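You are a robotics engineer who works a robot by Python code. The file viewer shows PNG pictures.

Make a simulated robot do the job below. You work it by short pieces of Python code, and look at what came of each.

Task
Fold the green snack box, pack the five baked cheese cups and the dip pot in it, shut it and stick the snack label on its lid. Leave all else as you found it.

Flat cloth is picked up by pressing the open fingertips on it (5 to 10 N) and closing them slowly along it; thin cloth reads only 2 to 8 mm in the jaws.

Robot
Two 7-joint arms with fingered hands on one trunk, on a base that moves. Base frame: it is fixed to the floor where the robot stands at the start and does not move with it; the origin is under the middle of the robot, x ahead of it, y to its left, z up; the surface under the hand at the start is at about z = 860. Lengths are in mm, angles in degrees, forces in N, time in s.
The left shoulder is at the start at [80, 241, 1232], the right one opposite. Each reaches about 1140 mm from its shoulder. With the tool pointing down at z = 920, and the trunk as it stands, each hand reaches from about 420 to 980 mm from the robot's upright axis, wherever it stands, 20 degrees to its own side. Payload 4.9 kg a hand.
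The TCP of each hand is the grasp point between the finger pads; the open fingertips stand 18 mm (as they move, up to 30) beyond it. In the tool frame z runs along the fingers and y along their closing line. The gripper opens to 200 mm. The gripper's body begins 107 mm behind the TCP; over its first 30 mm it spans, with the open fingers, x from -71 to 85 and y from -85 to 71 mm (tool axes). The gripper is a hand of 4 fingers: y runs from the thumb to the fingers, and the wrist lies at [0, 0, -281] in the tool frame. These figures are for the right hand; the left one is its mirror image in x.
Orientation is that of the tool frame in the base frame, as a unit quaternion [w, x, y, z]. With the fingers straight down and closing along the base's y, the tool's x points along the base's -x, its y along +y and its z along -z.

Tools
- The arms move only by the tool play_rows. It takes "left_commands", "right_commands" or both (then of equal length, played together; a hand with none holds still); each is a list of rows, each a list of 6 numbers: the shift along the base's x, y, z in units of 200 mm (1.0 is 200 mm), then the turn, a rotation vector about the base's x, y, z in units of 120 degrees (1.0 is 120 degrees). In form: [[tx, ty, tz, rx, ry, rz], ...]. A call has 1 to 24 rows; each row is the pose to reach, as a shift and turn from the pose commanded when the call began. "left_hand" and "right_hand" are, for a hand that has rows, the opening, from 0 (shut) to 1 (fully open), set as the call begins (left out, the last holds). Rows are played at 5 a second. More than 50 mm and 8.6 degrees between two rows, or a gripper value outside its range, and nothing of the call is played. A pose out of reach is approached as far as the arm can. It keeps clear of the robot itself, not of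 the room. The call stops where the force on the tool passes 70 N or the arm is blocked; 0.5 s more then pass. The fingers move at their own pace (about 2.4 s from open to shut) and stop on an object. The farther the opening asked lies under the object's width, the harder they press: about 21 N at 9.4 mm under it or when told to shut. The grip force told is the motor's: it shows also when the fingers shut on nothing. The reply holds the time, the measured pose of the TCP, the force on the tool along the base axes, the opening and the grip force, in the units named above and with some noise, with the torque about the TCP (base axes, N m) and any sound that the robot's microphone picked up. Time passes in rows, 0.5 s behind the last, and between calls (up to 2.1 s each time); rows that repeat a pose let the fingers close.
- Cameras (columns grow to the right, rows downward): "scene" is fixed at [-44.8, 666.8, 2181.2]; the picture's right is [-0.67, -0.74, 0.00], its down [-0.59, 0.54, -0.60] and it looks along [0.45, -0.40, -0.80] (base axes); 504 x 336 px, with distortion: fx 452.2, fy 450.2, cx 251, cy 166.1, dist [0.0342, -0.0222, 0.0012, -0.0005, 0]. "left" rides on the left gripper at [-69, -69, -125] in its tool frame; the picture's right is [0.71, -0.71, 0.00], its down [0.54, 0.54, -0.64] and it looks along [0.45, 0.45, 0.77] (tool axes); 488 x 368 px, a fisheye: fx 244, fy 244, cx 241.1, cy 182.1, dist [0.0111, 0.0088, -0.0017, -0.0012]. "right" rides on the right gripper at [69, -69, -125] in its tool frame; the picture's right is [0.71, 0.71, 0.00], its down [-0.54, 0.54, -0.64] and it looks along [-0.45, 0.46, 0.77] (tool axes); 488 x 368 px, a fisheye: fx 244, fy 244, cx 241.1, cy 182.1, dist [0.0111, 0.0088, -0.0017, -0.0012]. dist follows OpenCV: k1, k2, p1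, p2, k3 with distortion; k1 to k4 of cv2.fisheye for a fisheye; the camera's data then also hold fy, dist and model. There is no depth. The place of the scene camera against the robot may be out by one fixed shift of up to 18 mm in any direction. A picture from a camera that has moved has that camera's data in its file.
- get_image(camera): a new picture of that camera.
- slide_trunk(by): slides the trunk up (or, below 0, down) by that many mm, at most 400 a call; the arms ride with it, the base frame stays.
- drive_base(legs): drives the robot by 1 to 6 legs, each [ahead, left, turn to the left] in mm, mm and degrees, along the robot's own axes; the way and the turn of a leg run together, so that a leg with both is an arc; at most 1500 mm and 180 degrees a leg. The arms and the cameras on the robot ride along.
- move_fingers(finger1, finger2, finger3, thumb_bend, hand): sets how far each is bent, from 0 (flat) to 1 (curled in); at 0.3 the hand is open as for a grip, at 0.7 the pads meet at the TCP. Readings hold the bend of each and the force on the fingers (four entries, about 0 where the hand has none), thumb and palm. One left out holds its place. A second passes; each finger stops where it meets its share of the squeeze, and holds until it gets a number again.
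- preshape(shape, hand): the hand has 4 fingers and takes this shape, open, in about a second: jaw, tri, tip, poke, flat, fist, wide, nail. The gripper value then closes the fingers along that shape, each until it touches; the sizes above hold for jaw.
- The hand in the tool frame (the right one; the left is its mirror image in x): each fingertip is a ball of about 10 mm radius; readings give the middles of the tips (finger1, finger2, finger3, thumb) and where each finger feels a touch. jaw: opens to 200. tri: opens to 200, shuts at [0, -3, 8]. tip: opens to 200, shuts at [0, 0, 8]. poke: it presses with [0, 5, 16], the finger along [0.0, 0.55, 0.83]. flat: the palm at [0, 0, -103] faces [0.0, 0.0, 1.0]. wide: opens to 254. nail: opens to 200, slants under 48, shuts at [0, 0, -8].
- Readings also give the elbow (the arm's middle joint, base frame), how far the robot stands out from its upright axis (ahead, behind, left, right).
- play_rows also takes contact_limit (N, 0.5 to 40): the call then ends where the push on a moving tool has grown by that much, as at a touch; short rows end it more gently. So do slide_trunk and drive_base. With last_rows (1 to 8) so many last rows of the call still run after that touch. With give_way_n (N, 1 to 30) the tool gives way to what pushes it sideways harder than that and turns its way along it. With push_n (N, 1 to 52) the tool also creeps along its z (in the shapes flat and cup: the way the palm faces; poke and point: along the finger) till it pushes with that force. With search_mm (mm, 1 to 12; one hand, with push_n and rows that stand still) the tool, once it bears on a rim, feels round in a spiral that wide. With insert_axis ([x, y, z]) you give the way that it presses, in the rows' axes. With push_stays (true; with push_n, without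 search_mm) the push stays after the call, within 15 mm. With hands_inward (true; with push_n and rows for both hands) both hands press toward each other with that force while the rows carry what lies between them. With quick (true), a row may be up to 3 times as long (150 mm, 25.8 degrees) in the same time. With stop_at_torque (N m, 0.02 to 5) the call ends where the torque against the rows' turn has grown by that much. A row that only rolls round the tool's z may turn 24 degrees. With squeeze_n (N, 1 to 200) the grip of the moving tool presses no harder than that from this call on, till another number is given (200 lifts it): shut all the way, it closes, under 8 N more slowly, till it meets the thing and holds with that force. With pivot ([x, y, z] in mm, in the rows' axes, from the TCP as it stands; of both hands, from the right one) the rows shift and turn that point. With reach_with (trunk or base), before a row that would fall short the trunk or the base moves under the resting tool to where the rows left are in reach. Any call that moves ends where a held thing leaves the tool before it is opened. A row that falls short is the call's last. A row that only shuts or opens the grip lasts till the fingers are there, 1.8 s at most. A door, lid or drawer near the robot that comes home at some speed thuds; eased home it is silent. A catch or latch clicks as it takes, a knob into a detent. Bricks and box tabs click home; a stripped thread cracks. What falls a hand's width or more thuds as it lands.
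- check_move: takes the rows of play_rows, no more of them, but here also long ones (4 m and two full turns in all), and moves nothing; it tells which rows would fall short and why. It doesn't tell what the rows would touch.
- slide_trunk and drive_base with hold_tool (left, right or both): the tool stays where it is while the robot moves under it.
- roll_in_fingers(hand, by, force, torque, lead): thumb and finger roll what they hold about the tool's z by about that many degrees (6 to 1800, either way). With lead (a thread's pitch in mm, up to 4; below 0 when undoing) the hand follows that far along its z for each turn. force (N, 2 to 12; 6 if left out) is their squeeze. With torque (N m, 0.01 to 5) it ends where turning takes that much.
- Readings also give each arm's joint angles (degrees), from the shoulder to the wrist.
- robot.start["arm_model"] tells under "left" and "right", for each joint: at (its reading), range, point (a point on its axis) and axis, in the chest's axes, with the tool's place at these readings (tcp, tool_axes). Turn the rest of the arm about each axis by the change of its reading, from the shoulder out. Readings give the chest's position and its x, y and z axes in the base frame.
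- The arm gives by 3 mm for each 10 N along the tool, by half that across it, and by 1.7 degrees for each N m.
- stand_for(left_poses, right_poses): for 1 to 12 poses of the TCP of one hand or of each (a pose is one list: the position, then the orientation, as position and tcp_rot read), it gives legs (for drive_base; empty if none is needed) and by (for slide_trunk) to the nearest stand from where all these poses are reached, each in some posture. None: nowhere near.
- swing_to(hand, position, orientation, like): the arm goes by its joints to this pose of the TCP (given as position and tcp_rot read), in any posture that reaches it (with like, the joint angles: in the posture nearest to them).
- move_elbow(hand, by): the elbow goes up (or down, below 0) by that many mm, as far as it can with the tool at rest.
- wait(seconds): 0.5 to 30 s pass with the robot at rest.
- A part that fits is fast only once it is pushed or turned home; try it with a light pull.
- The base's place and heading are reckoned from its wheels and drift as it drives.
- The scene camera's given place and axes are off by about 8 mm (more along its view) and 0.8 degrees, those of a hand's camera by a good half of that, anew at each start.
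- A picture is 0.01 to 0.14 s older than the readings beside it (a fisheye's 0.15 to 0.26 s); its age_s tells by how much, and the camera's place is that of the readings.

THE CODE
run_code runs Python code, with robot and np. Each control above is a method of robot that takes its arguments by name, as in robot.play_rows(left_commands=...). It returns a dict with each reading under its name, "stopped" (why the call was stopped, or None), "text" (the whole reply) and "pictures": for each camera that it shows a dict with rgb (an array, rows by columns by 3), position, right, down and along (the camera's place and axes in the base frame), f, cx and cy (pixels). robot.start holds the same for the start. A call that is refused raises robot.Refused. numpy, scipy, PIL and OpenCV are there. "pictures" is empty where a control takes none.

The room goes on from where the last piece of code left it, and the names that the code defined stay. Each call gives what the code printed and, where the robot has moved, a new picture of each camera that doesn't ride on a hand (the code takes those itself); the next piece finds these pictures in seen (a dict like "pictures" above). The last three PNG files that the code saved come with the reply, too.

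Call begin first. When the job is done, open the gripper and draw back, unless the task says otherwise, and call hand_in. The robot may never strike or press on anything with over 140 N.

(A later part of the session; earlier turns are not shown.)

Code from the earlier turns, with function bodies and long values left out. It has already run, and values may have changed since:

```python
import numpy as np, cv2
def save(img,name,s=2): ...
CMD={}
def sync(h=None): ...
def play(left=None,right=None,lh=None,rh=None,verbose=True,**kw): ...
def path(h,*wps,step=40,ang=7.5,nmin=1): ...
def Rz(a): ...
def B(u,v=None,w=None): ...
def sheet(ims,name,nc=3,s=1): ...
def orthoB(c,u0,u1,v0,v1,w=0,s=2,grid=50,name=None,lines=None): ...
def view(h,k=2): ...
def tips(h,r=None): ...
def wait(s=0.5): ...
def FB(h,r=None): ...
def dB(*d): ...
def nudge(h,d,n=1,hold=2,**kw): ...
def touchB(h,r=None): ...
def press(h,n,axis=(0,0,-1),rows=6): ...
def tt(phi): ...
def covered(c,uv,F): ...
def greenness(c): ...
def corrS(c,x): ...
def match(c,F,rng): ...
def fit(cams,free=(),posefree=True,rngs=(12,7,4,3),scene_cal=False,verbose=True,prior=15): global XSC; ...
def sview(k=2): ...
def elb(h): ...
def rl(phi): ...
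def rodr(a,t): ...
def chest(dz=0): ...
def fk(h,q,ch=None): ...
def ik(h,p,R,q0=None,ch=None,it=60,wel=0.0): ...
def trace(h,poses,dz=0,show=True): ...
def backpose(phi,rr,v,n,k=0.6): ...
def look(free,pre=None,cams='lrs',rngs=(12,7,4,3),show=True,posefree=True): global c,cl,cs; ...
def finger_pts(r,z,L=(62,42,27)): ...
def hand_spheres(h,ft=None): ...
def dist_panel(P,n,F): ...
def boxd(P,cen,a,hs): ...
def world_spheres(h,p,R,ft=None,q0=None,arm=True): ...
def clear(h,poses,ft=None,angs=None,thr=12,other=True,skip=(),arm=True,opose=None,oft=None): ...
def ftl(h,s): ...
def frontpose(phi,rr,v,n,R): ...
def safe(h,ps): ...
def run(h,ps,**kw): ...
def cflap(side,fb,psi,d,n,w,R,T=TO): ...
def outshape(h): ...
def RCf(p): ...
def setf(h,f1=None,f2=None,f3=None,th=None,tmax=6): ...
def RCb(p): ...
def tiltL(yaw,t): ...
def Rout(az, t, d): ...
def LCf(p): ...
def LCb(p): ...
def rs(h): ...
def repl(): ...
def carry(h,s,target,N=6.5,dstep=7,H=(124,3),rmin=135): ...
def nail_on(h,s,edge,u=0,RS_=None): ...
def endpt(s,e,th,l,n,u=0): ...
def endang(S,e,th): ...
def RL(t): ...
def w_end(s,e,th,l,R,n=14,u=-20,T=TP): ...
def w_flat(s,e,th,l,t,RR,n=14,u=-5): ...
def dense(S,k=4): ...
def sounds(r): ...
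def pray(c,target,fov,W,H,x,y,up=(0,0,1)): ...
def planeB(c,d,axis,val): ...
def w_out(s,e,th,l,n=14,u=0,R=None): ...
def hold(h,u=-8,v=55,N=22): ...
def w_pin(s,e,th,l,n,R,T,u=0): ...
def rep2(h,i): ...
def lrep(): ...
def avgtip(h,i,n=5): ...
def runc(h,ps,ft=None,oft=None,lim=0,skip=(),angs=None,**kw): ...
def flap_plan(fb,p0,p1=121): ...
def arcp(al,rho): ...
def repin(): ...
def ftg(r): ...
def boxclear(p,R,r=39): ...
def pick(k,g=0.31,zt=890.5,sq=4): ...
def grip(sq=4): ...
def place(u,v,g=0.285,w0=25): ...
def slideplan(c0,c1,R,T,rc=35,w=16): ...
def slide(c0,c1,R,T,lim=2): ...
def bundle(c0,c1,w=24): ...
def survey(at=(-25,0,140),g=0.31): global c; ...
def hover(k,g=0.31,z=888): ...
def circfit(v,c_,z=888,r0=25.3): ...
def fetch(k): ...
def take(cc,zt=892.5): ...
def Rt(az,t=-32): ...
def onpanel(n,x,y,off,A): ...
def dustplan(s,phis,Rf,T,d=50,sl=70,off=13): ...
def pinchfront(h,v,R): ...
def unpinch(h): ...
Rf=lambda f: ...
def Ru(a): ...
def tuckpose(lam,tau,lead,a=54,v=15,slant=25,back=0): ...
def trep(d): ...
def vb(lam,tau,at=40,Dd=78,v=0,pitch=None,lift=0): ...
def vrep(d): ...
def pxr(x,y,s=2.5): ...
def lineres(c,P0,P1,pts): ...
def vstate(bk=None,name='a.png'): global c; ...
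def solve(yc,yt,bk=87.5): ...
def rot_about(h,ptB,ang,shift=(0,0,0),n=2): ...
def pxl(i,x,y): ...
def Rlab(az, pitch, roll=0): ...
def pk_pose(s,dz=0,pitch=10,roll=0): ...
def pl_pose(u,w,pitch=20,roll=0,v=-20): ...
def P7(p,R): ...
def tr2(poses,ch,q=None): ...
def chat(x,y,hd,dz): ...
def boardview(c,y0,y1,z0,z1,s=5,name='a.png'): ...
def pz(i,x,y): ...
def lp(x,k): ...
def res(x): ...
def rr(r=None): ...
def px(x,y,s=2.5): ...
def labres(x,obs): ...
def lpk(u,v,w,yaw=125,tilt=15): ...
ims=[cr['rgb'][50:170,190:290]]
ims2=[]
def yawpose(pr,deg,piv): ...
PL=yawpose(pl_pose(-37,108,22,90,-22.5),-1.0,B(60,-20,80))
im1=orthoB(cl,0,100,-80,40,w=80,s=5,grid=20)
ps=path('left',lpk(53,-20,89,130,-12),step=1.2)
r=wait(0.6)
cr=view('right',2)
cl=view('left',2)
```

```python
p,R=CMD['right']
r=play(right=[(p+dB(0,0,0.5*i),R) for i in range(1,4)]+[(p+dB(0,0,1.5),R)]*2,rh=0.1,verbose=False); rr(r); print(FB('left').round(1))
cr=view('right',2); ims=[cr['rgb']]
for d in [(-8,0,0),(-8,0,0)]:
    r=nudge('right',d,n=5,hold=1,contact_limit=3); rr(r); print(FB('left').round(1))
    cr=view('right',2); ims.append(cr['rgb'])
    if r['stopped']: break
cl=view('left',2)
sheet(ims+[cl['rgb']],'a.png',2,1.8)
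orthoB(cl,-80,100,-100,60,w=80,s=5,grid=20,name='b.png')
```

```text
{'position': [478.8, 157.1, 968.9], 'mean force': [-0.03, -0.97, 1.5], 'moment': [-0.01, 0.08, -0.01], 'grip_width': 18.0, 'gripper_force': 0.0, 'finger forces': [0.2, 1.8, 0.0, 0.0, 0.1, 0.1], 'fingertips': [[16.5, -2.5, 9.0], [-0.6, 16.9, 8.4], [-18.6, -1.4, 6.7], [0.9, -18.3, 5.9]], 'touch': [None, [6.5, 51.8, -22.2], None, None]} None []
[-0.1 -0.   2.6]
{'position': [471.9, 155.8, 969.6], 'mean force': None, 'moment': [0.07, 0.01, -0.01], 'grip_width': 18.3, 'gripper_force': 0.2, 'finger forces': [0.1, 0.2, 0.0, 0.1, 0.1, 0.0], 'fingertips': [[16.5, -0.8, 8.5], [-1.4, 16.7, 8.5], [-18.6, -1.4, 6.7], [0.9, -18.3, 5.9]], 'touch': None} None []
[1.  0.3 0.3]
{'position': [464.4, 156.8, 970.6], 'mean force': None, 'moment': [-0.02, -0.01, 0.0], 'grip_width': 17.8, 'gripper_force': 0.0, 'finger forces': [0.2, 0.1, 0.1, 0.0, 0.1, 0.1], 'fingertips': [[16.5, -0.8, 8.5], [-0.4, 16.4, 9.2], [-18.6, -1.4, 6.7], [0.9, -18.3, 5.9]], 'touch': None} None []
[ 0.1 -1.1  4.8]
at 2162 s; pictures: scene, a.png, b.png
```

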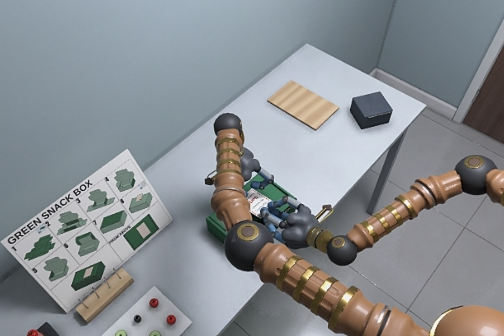

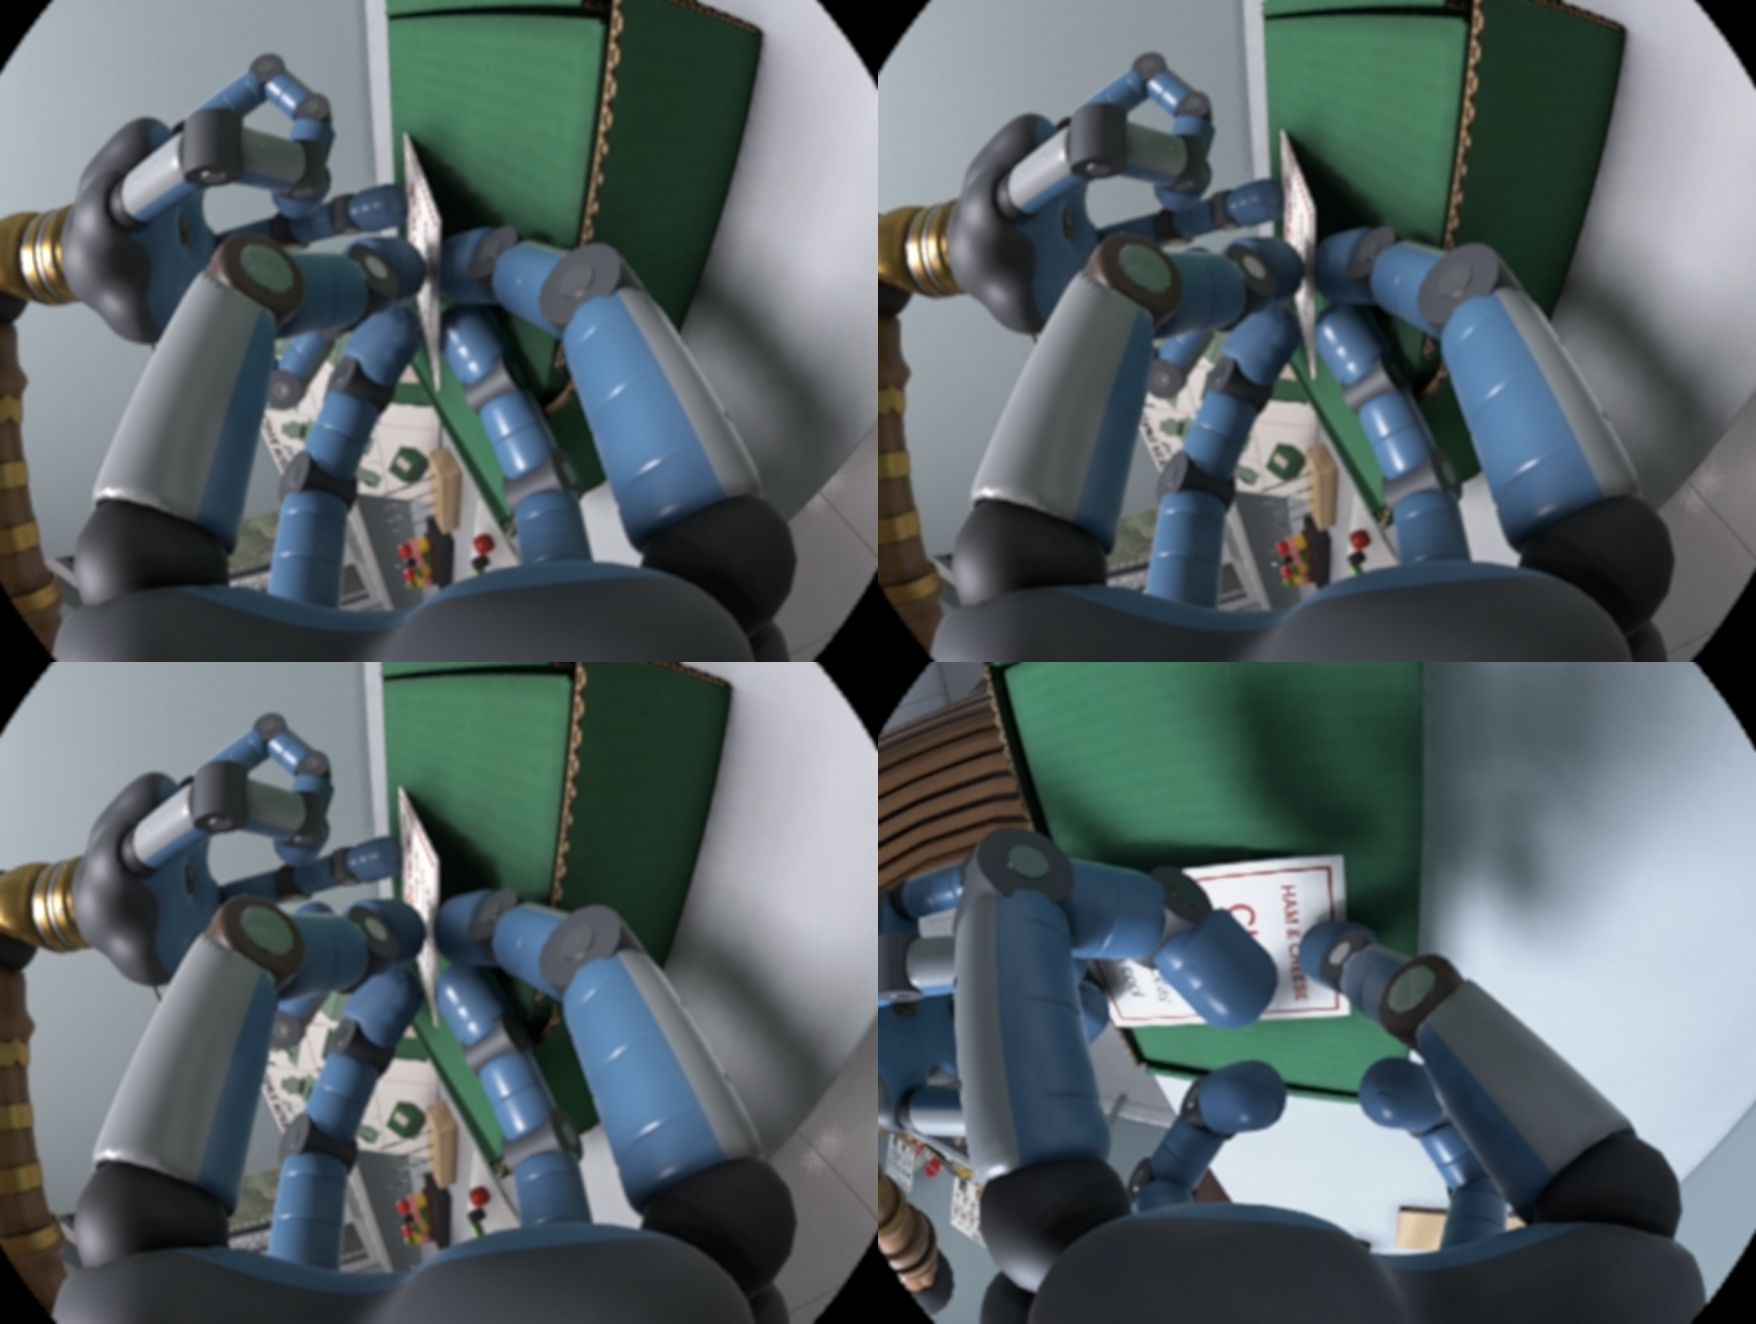

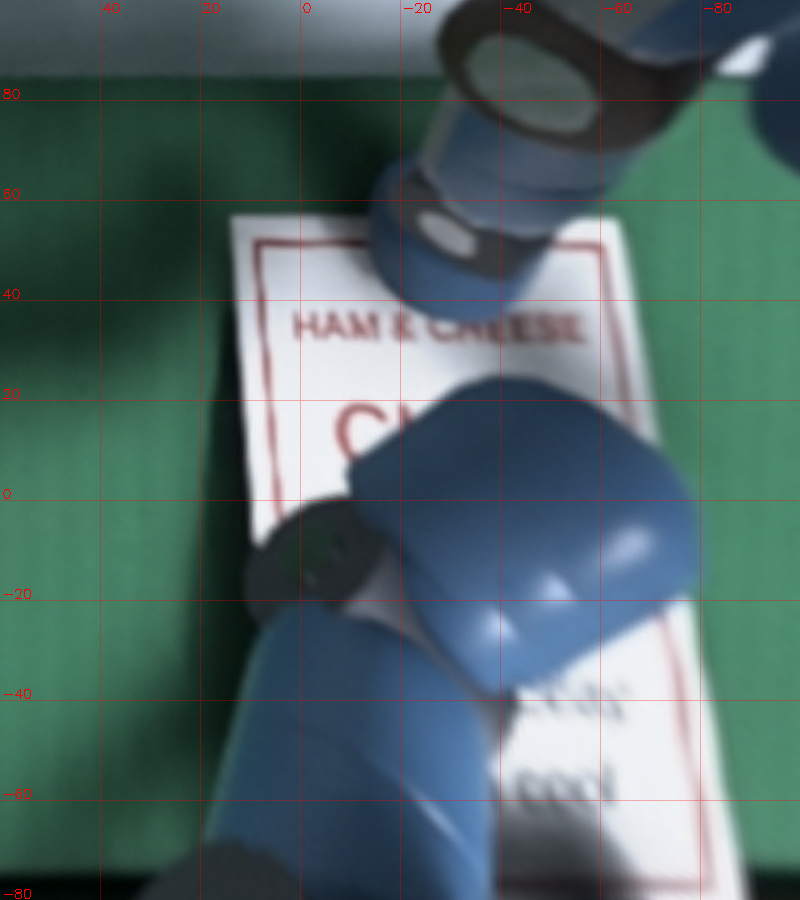

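```python
for k in range(3):
    r=wait(0.6); print(FB('left').round(1),tips('left')[3].round(1),r['left_finger forces'],touchB('left')[3], FB('right').round(1))
print(tips('right').round(1))
cl=view('left',3)
orthoB(cl,-110,110,-150,150,w=80,s=4,grid=20,name='b.png')
```

```text
[1.1 0.7 2.8] [ 51.9 -21.4  93.8] [0.0, 0.1, 0.0, 0.0, 2.8, 0.1] [ 49.8 -21.2  82.8] [-0.1 -0.2 -0.2]
[ 0.4 -0.2  1.8] [ 51.5 -21.9  93.3] [0.0, 0.0, 0.1, 0.1, 2.2, 0.1] [ 52.1 -22.8  82.6] [-0.4 -0.4  1.3]
[ 0.2 -0.2  2.9] [ 52.3 -22.7  92.6] [0.0, 0.0, 0.0, 0.0, 3.1, 0.1] [ 51.5 -23.1  82.7] [ 0.5 -0.2  1.2]
[[-56.7 -31.8  98.1]
 [-56.7  -5.5  97.9]
 [-47.5  -6.5 122.7]
 [-49.1 -31.2 121. ]]
at 2164 s; pictures: scene, b.png
```

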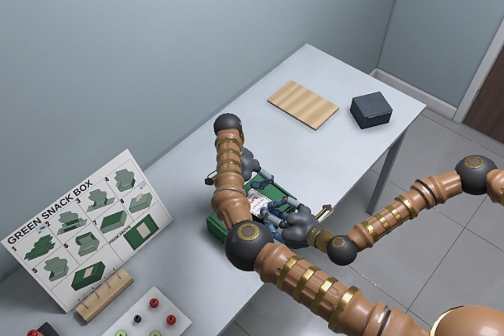

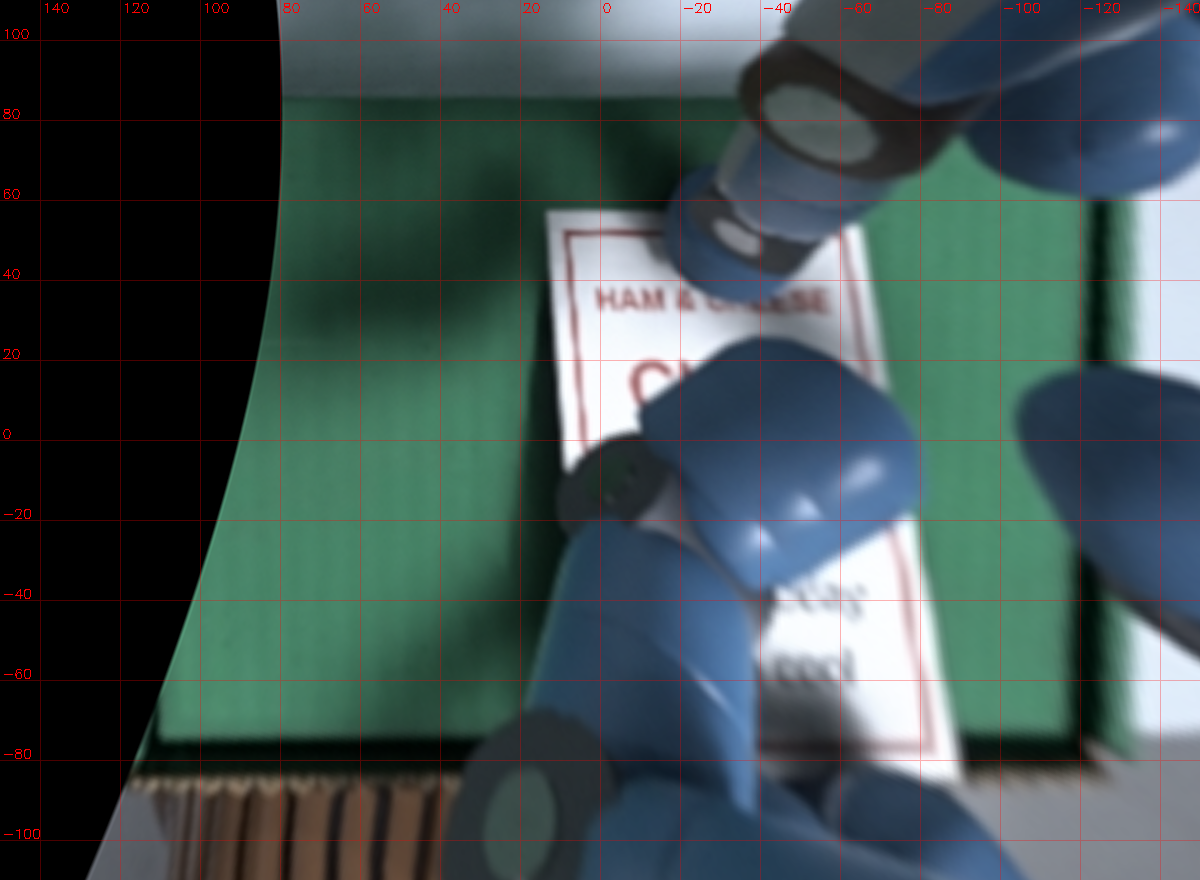

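```python
sync('left')
pl_,Rl_=CMD['left']; pr_,Rr_=CMD['right']
n=5
r=play(left=[(pl_+dB(4,1,0)*i/n,Rl_) for i in range(1,n+1)]+[(pl_+dB(4,1,0),Rl_)],right=[(pr_+dB(4,1,1.5)*i/n,Rr_) for i in range(1,n+1)],push_n=2.5,insert_axis=[0,0,-1],verbose=False) if False else None
# plain rows: the thumb keeps its height (and so its light push)
r=play(left=[(pl_+dB(4,1,-0.4)*i/n,Rl_) for i in range(1,n+1)]+[(pl_+dB(4,1,-0.4),Rl_)]*2,right=[(pr_+dB(4,1,1.5)*i/n,Rr_) for i in range(1,n+1)],verbose=False)
print(FB('left').round(1),tips('left')[3].round(1),r['left_finger forces'],touchB('left')[3]); rr(r)
cl=view('left',3); cr=view('right',2)
orthoB(cl,-110,110,-150,150,w=80,s=4,grid=20,name='b.png'); save(cr['rgb'],'a.png',2.5)
```

```text
[-0.1  0.1  3.8] [ 58.2 -20.9  92. ] [0.1, 0.0, 0.0, 0.0, 2.5, 0.0] [ 55.3 -19.3  81.5]
{'position': [467.1, 156.8, 971.1], 'mean force': [-0.38, -0.7, 1.72], 'moment': [0.02, 0.02, 0.0], 'grip_width': 18.4, 'gripper_force': 0.1, 'finger forces': [0.1, 1.8, 0.0, 0.0, 0.1, 0.0], 'fingertips': [[18.5, -1.0, 7.1], [-1.3, 19.1, 8.6], [-19.2, -1.8, 7.1], [-0.2, -17.8, 6.7]], 'touch': [None, [6.6, 47.5, -8.8], None, None]} None []
at 2167 s; pictures: scene, b.png, a.png
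```

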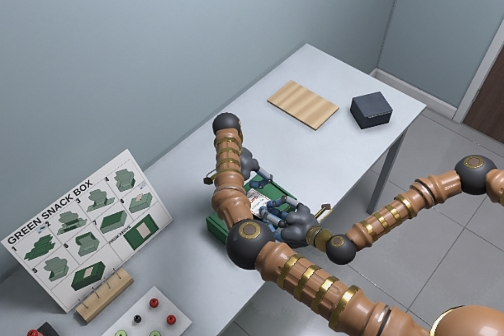

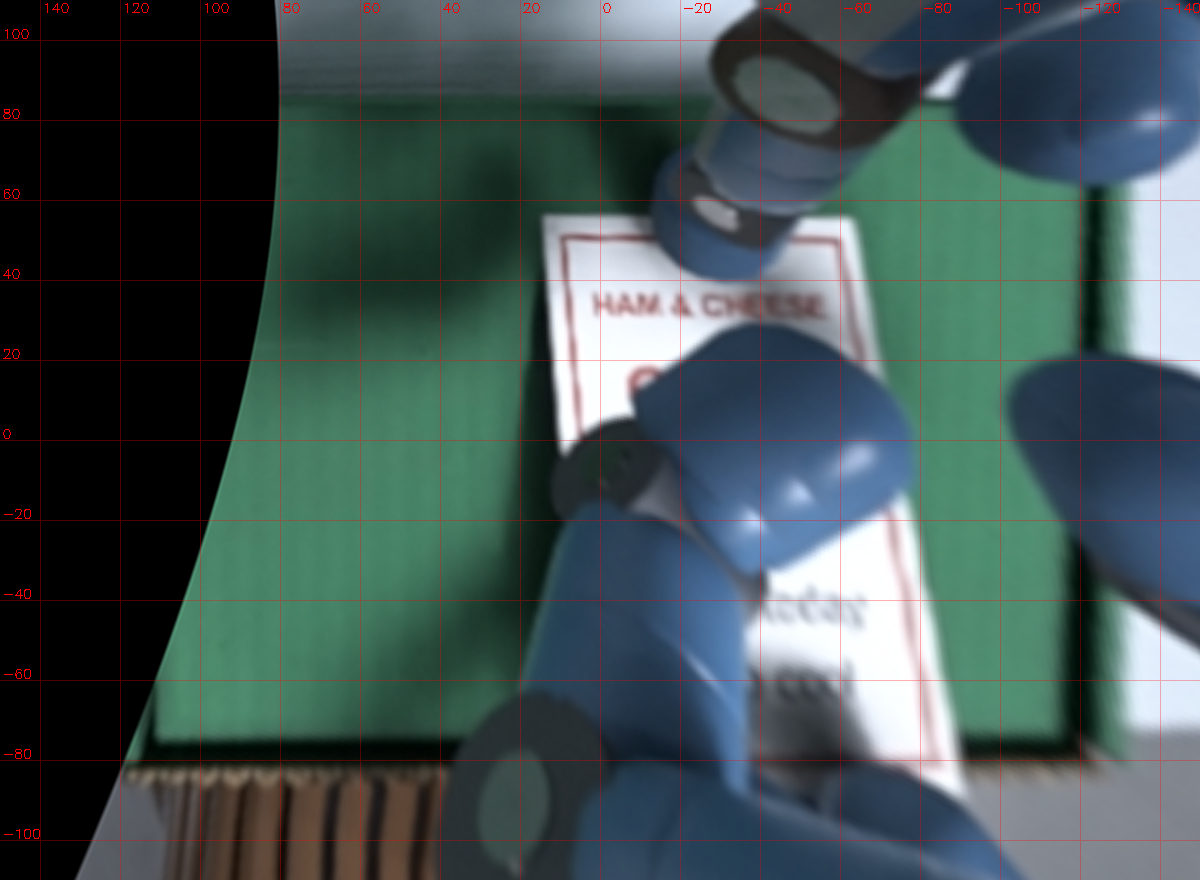

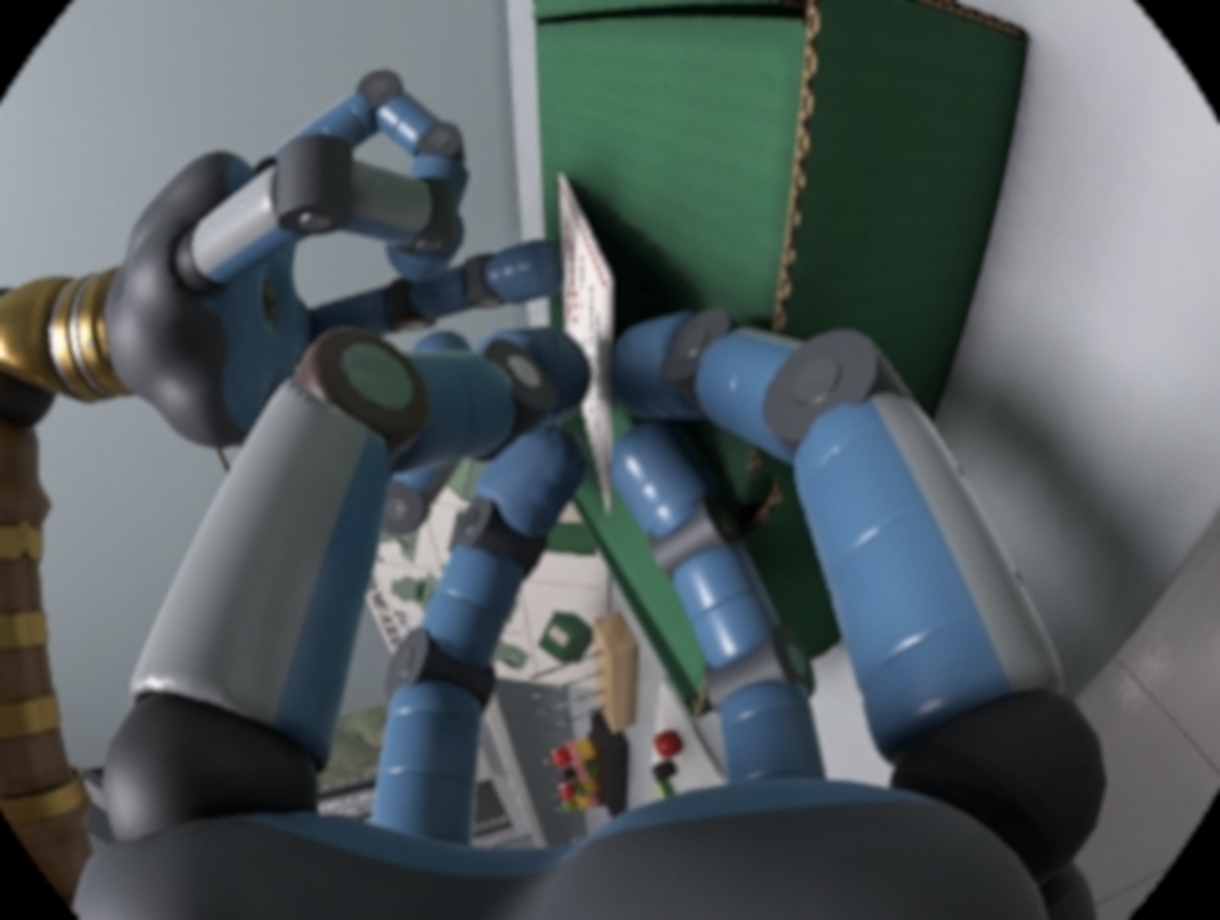

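```python
r=nudge('right',(0,0,3),n=2,hold=1); r=nudge('right',(12,-2,0),n=8,hold=2); rr(r)
print(FB('left').round(1),tips('left')[3].round(1),r['left_finger forces'],touchB('left')[3]); print(tips('right').round(1))
cl=view('left',2); cr=view('right',2)
orthoB(cl,-110,110,-150,150,w=80,s=4,grid=20,name='b.png'); save(cr['rgb'],'a.png',2.5)
```

```text
{'position': [477.6, 154.7, 973.1], 'mean force': [0.36, 0.24, -0.68], 'moment': [-0.01, 0.0, -0.02], 'grip_width': 18.6, 'gripper_force': 0.0, 'finger forces': [0.2, 0.0, 0.0, 0.0, 0.0, 0.0], 'fingertips': [[20.3, -0.8, 7.9], [0.3, 19.1, 9.4], [-19.6, -1.0, 8.0], [-0.5, -21.1, 8.0]], 'touch': None} None []
[ 0.9 -0.2  2.3] [ 58.4 -21.5  91.3] [0.1, 0.0, 0.1, 0.0, 2.5, 0.0] [ 55.6 -18.4  82.2]
[[-44.  -36.1  97.4]
 [-42.2  -7.9  96.8]
 [-32.9  -8.1 123.5]
 [-33.  -35.8 124.3]]
at 2171 s; pictures: scene, b.png, a.png
```

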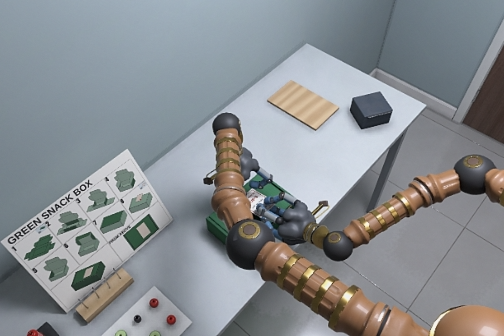

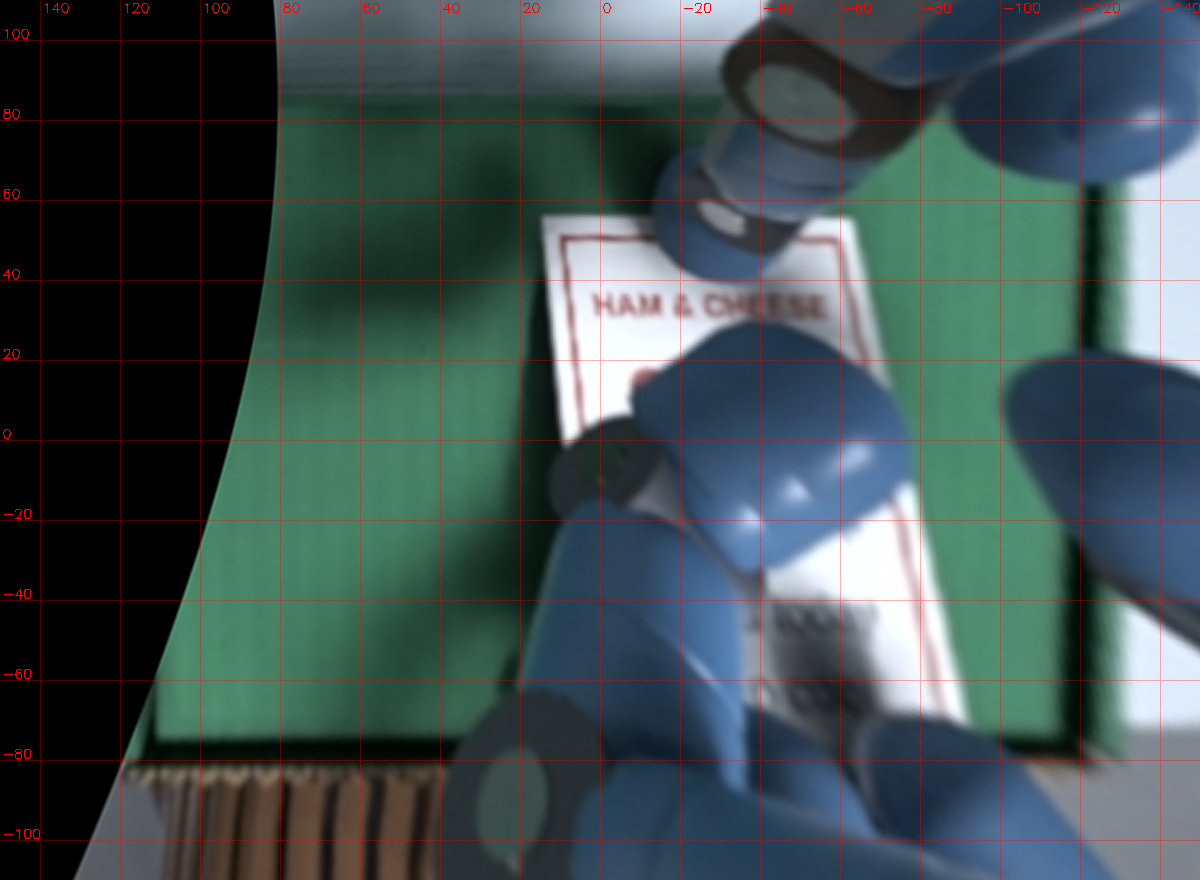

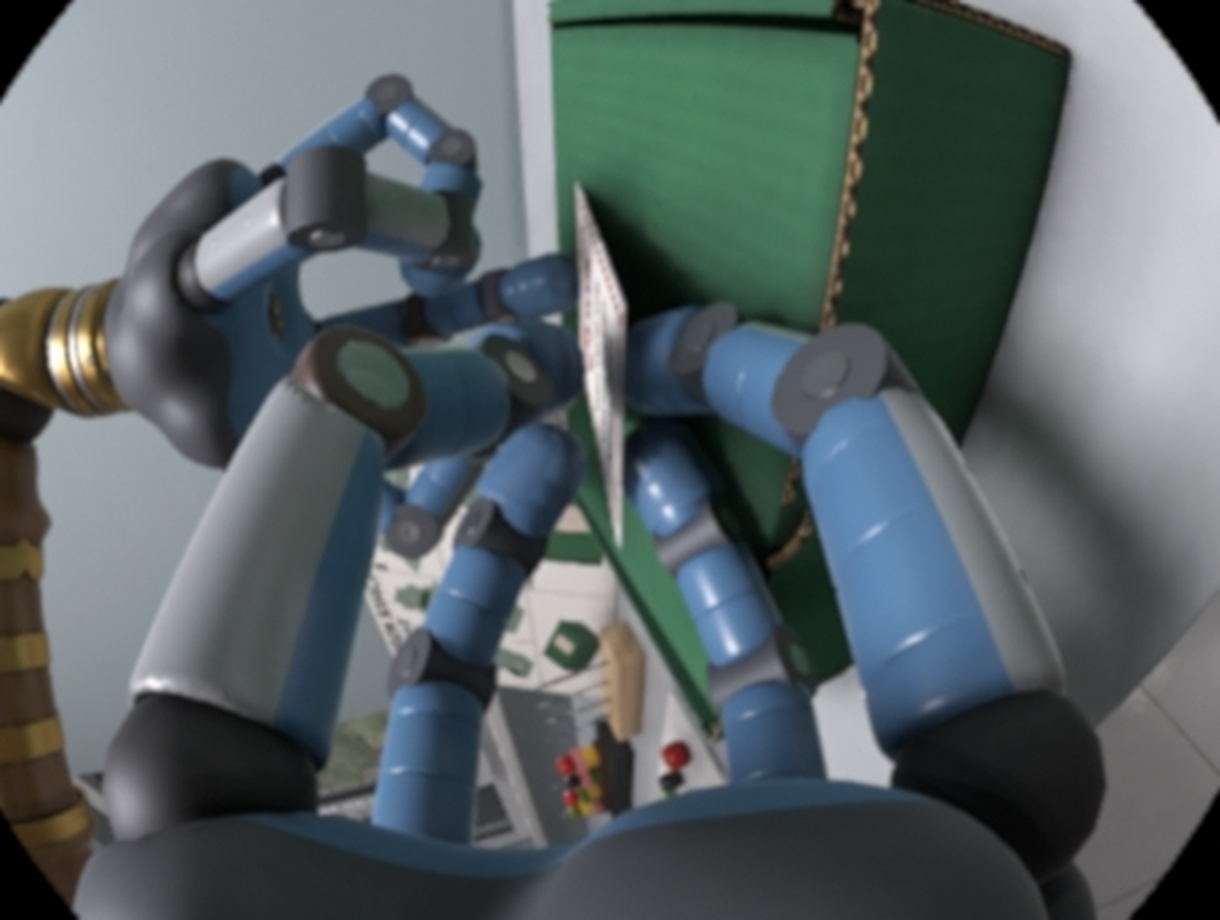

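```python
r=play(right=[CMD['right']]*6,rh=0.0,squeeze_n=7,verbose=False); rr(r)
r=nudge('left',(0,0,10),n=4,hold=1)
r=nudge('right',(0,0,5),n=4,hold=2,contact_limit=2); rr(r)
cl=view('left',2); cr=view('right',2)
orthoB(cl,-110,110,-150,150,w=80,s=4,grid=20,name='b.png'); save(cr['rgb'],'a.png',2.5)
```

```text
{'position': [477.6, 154.7, 973.1], 'mean force': [0.27, -0.01, 0.05], 'moment': [0.01, 0.0, 0.0], 'grip_width': 2.7, 'gripper_force': 7.4, 'finger forces': [7.4, 8.4, 7.8, 0.0, 8.9, 0.0], 'fingertips': [[11.6, -0.3, 8.5], [0.1, 10.7, 8.1], [-10.9, 0.1, 8.6], [-0.7, -11.3, 8.1]], 'touch': [[6.3, -1.3, 8.3], [-0.9, 6.4, 7.9], [-5.6, 0.8, 7.8], [0.4, -6.0, 7.6]]} None []
{'position': [479.7, 154.6, 978.8], 'mean force': [0.19, 0.29, -0.09], 'moment': [-0.01, 0.03, 0.0], 'grip_width': 2.8, 'gripper_force': 7.4, 'finger forces': [7.4, 8.6, 8.1, 0.0, 8.0, 0.0], 'fingertips': [[11.6, -0.3, 8.5], [0.1, 10.7, 8.1], [-10.5, 0.6, 8.3], [0.2, -10.1, 8.3]], 'touch': [[6.2, 0.1, 7.0], [-1.2, 5.9, 7.9], [-5.8, 0.5, 9.2], [0.5, -5.1, 8.6]]} None []
at 2177 s; pictures: scene, b.png, a.png
```

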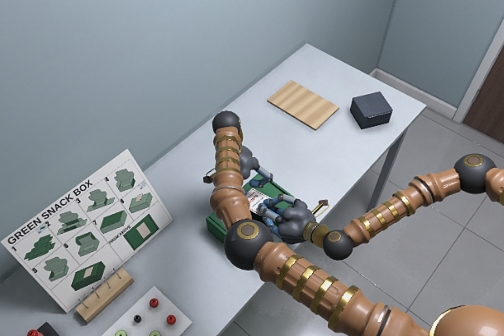

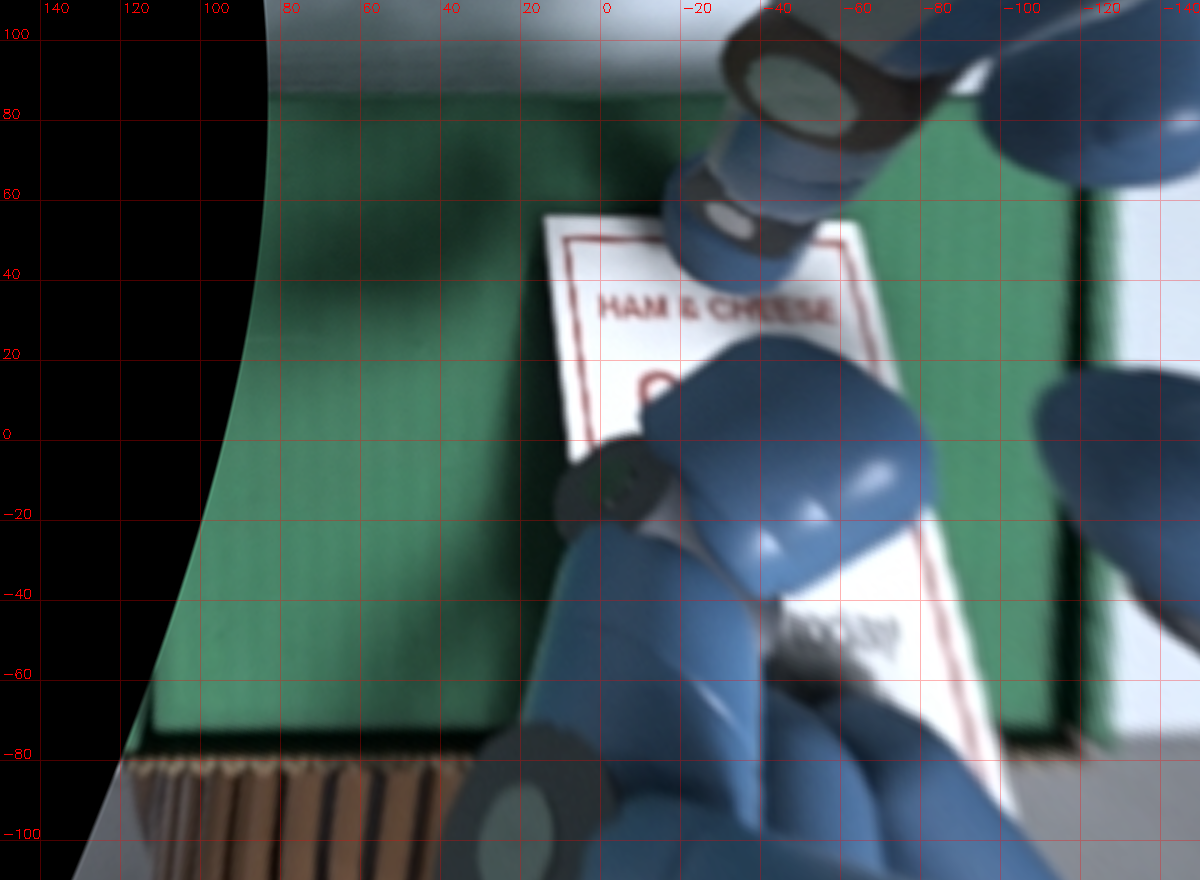

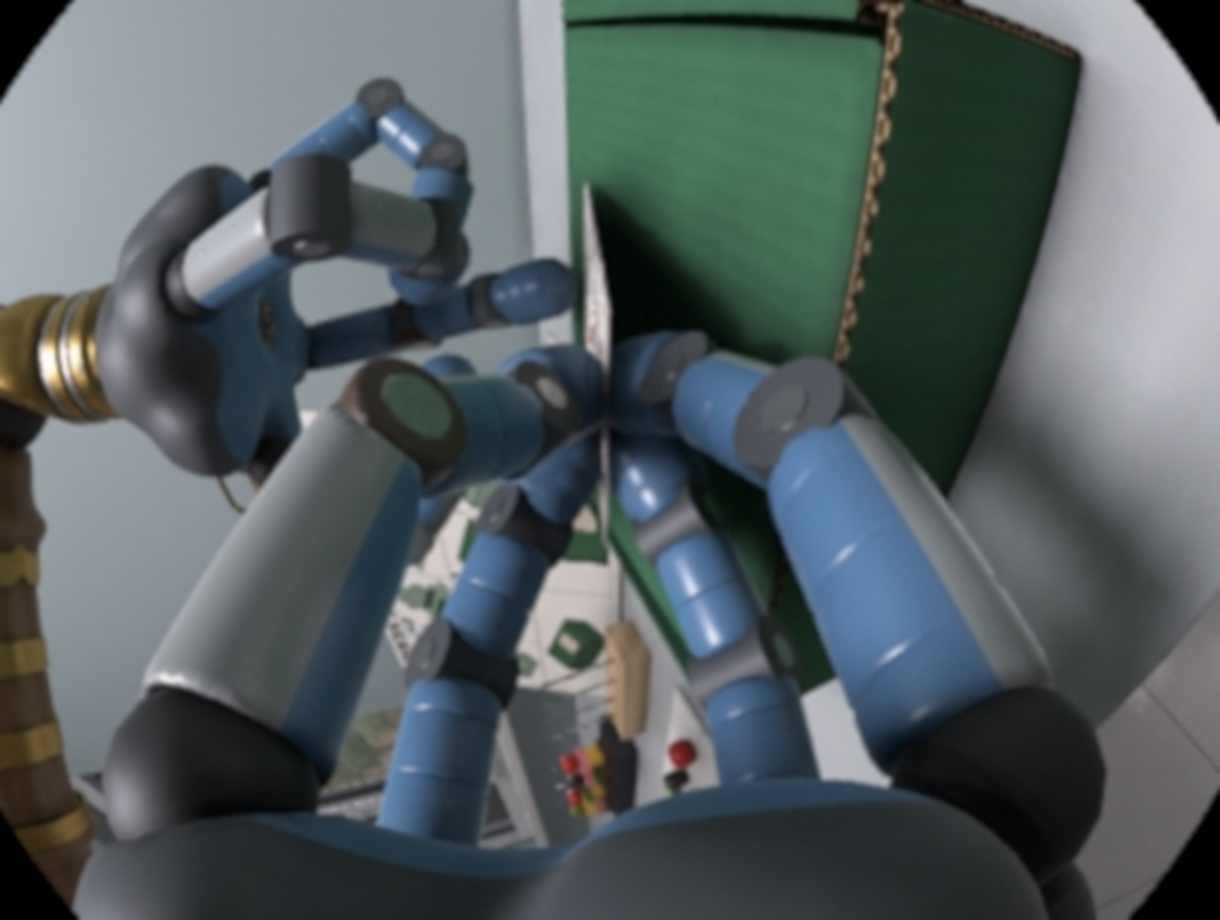

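```python
r=nudge('left',(0,0,8),n=3,hold=0)
r=nudge('right',(0,0,3),n=2,hold=0)
p,R=CMD['right']
T=yawpose((p+dB(5.5,2,0),R),1.0,B(60,-22,80))
r=run('right',path('right',T,step=1.2,ang=0.5)+[T]*2); rr(r)
cr=view('right',2); im0=cr['rgb']
r=nudge('right',(0,0,-6),n=5,hold=2,contact_limit=2); rr(r)
cl=view('left',3); cr=view('right',2)
orthoB(cl,-110,110,-150,150,w=80,s=4,grid=20,name='b.png'); sheet([im0,cr['rgb']],'a.png',2,1.8)
```

```text
{'position': [484.0, 157.2, 981.9], 'mean force': [0.26, 0.1, 0.22], 'moment': [-0.01, 0.0, 0.04], 'grip_width': 2.9, 'gripper_force': 6.2, 'finger forces': [7.6, 8.7, 7.8, 0.0, 8.0, 0.1], 'fingertips': [[11.2, 1.5, 8.4], [-0.3, 10.5, 10.0], [-10.0, 0.6, 7.6], [0.2, -10.1, 8.3]], 'touch': [[6.2, -0.2, 7.5], [-1.0, 6.9, 7.8], [-5.9, 2.1, 9.0], [0.6, -5.7, 8.7]]} None []
{'position': [484.4, 155.6, 975.3], 'mean force': [0.19, 0.34, -0.26], 'moment': [0.01, 0.03, 0.01], 'grip_width': 2.9, 'gripper_force': 6.8, 'finger forces': [7.5, 8.8, 7.9, 0.1, 7.9, 0.0], 'fingertips': [[11.2, 1.5, 8.4], [-0.3, 10.5, 10.0], [-10.7, 0.8, 10.0], [0.2, -10.1, 8.3]], 'touch': [[6.1, 1.2, 7.6], [-0.5, 5.6, 8.5], [-6.7, 2.0, 8.8], [0.7, -4.6, 8.0]]} None []
at 2183 s; pictures: scene, b.png, a.png
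```

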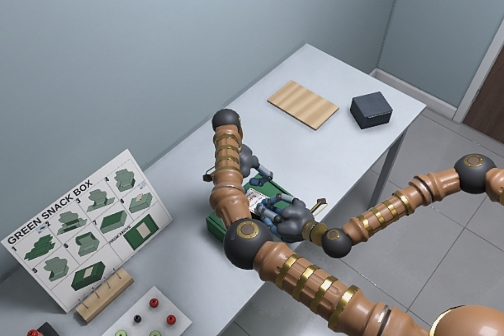

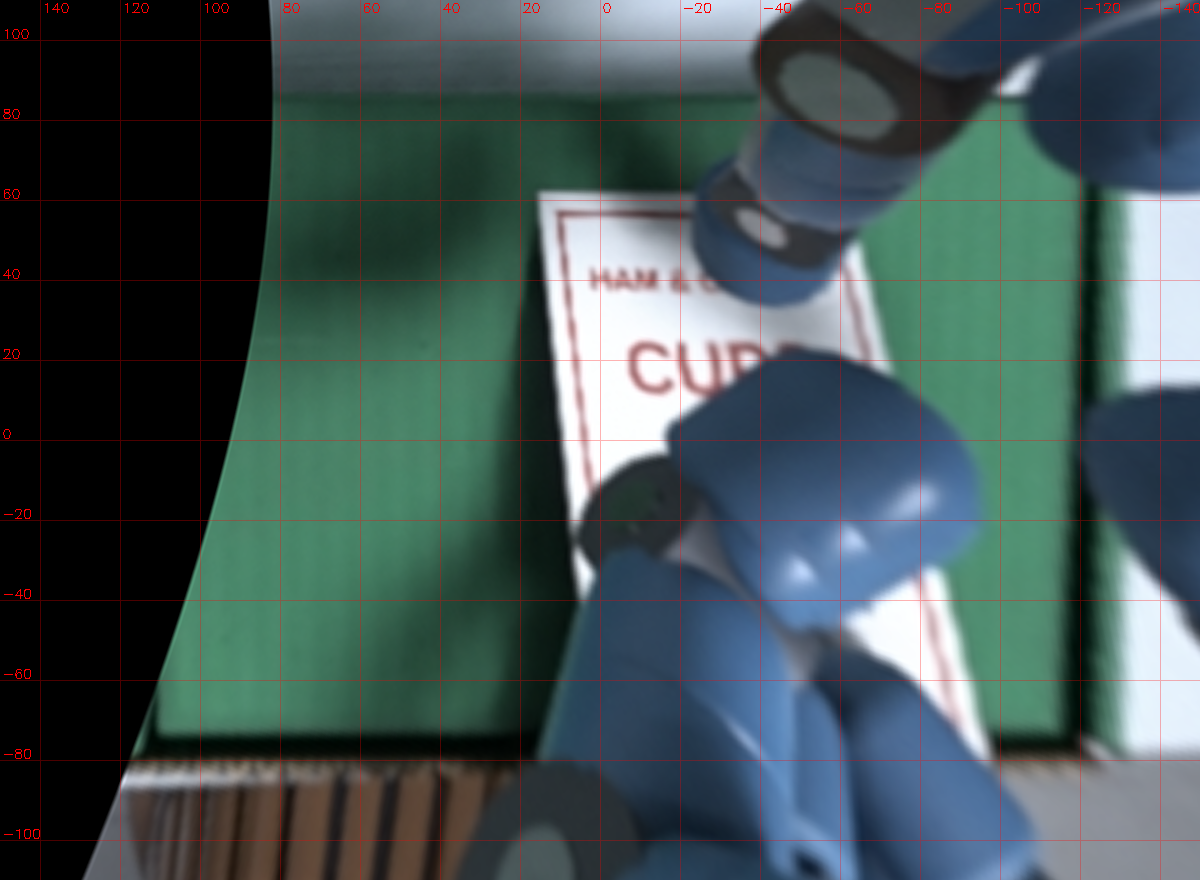

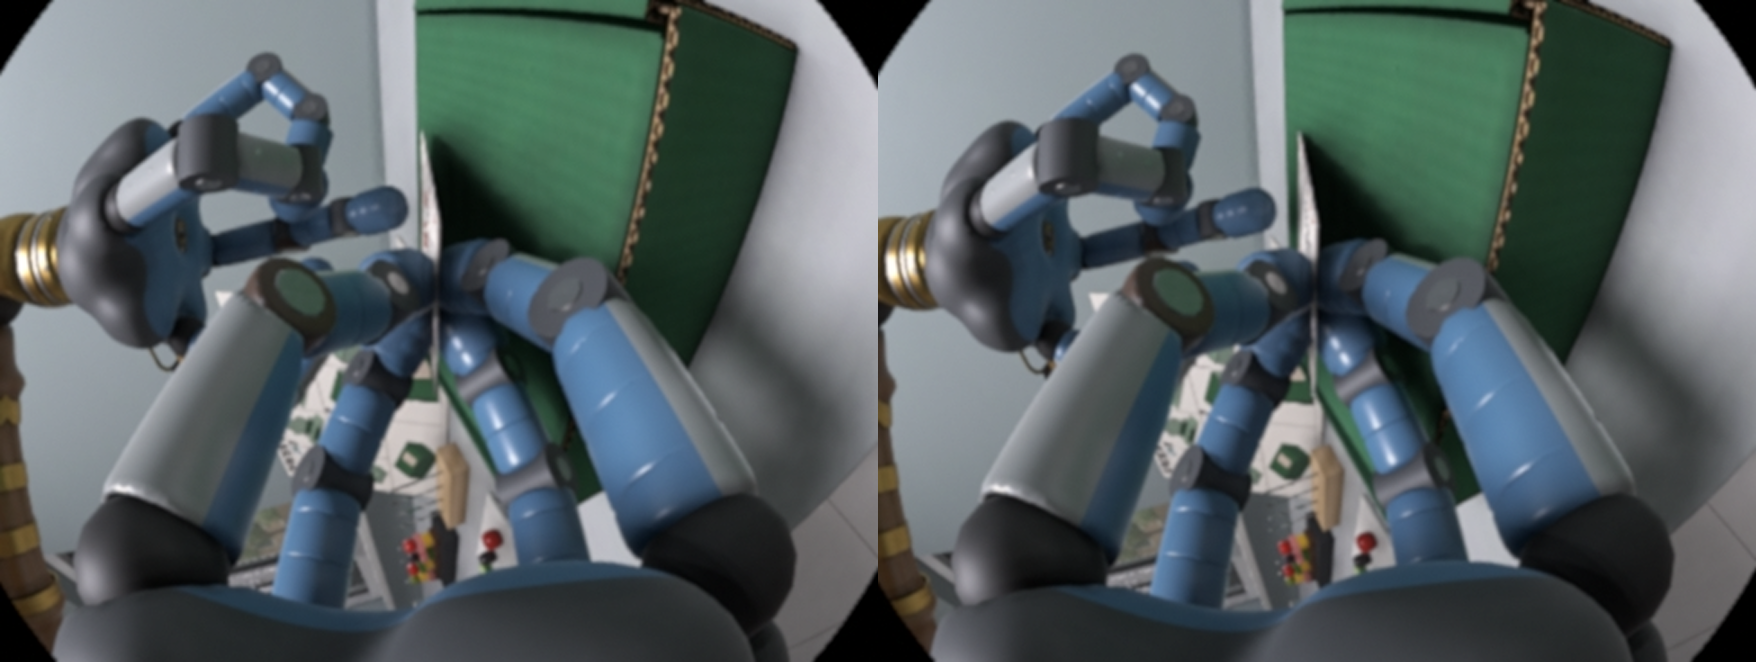

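```python
ps=path('left',lpk(52,-22,101,130,-12),step=3)
r=run('left',ps+[ps[-1]])
ps=path('left',lpk(52,-22,89,130,-12),step=1.2)
r=run('left',ps,contact_limit=1.5)
press('left',5); print(touchB('left')[3]); rr()
p,R=CMD['right']
r=play(right=[(p+dB(0,0,0.3*i),R) for i in range(1,4)]+[(p+dB(0,0,0.9),R)]*3,rh=0.09,verbose=False); rr(r)
r=wait(1.0); print(FB('left').round(1),tips('left')[3].round(1),r['left_finger forces'],touchB('left')[3]); rr(r)
cl=view('left',2); cr=view('right',2)
orthoB(cl,-110,110,-150,150,w=80,s=4,grid=20,name='b.png'); save(cr['rgb'],'a.png',2.5)
```

```text
STOP stopped in row 5 (left hand): the force on the tool changed by as much as was asked; the commanded pose now lies on the row's line, as far along as the tool got
press left [0.4 0.1 4.2] None [[41.0, 5.0, 144.0], [37.0, -43.0, 148.0], [84.0, -47.0, 136.0], [52.0, -22.0, 95.0]]
[ 47.2 -17.3  85.5]
{'position': [484.3, 155.5, 975.2], 'mean force': [-0.17, -0.36, -0.8], 'moment': [-0.04, -0.01, 0.01], 'grip_width': 3.3, 'gripper_force': 6.6, 'finger forces': [8.0, 9.8, 7.1, 0.1, 7.2, 0.0], 'fingertips': [[11.2, 1.5, 8.4], [-0.4, 12.4, 9.8], [-11.3, 0.7, 8.0], [0.2, -9.2, 7.3]], 'touch': [[6.0, -0.1, 9.0], [-0.8, 6.1, 8.4], [-6.4, 2.6, 7.8], [0.8, -5.1, 8.2]]} None []
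{'position': [485.9, 157.6, 976.4], 'mean force': [-0.58, -0.13, -0.87], 'moment': [0.01, 0.02, 0.01], 'grip_width': 18.6, 'gripper_force': 0.1, 'finger forces': [0.7, 0.1, 0.1, 0.0, 0.0, 0.0], 'fingertips': [[18.8, -0.7, 7.7], [-0.1, 19.0, 8.2], [-18.9, 0.3, 7.6], [0.0, -19.4, 8.3]], 'touch': [[13.2, -5.9, 7.3], None, None, None]} None []
[ 1.8 -0.3  4.9] [ 53.2 -22.   95.3] [0.0, 0.0, 0.0, 0.0, 6.0, 0.1] [ 48.2 -16.3  84.1]
{'position': [486.0, 157.6, 976.3], 'mean force': [-0.29, 0.05, -0.67], 'moment': [0.01, 0.02, -0.02], 'grip_width': 19.0, 'gripper_force': 0.1, 'finger forces': [0.8, 0.1, 0.1, 0.0, 0.0, 0.1], 'fingertips': [[17.9, -0.3, 8.3], [-0.1, 19.0, 8.2], [-18.9, 0.3, 7.6], [0.0, -19.4, 8.3]], 'touch': [[11.5, -6.7, 7.7], None, None, None]} None []
at 2192 s; pictures: scene, b.png, a.png
```

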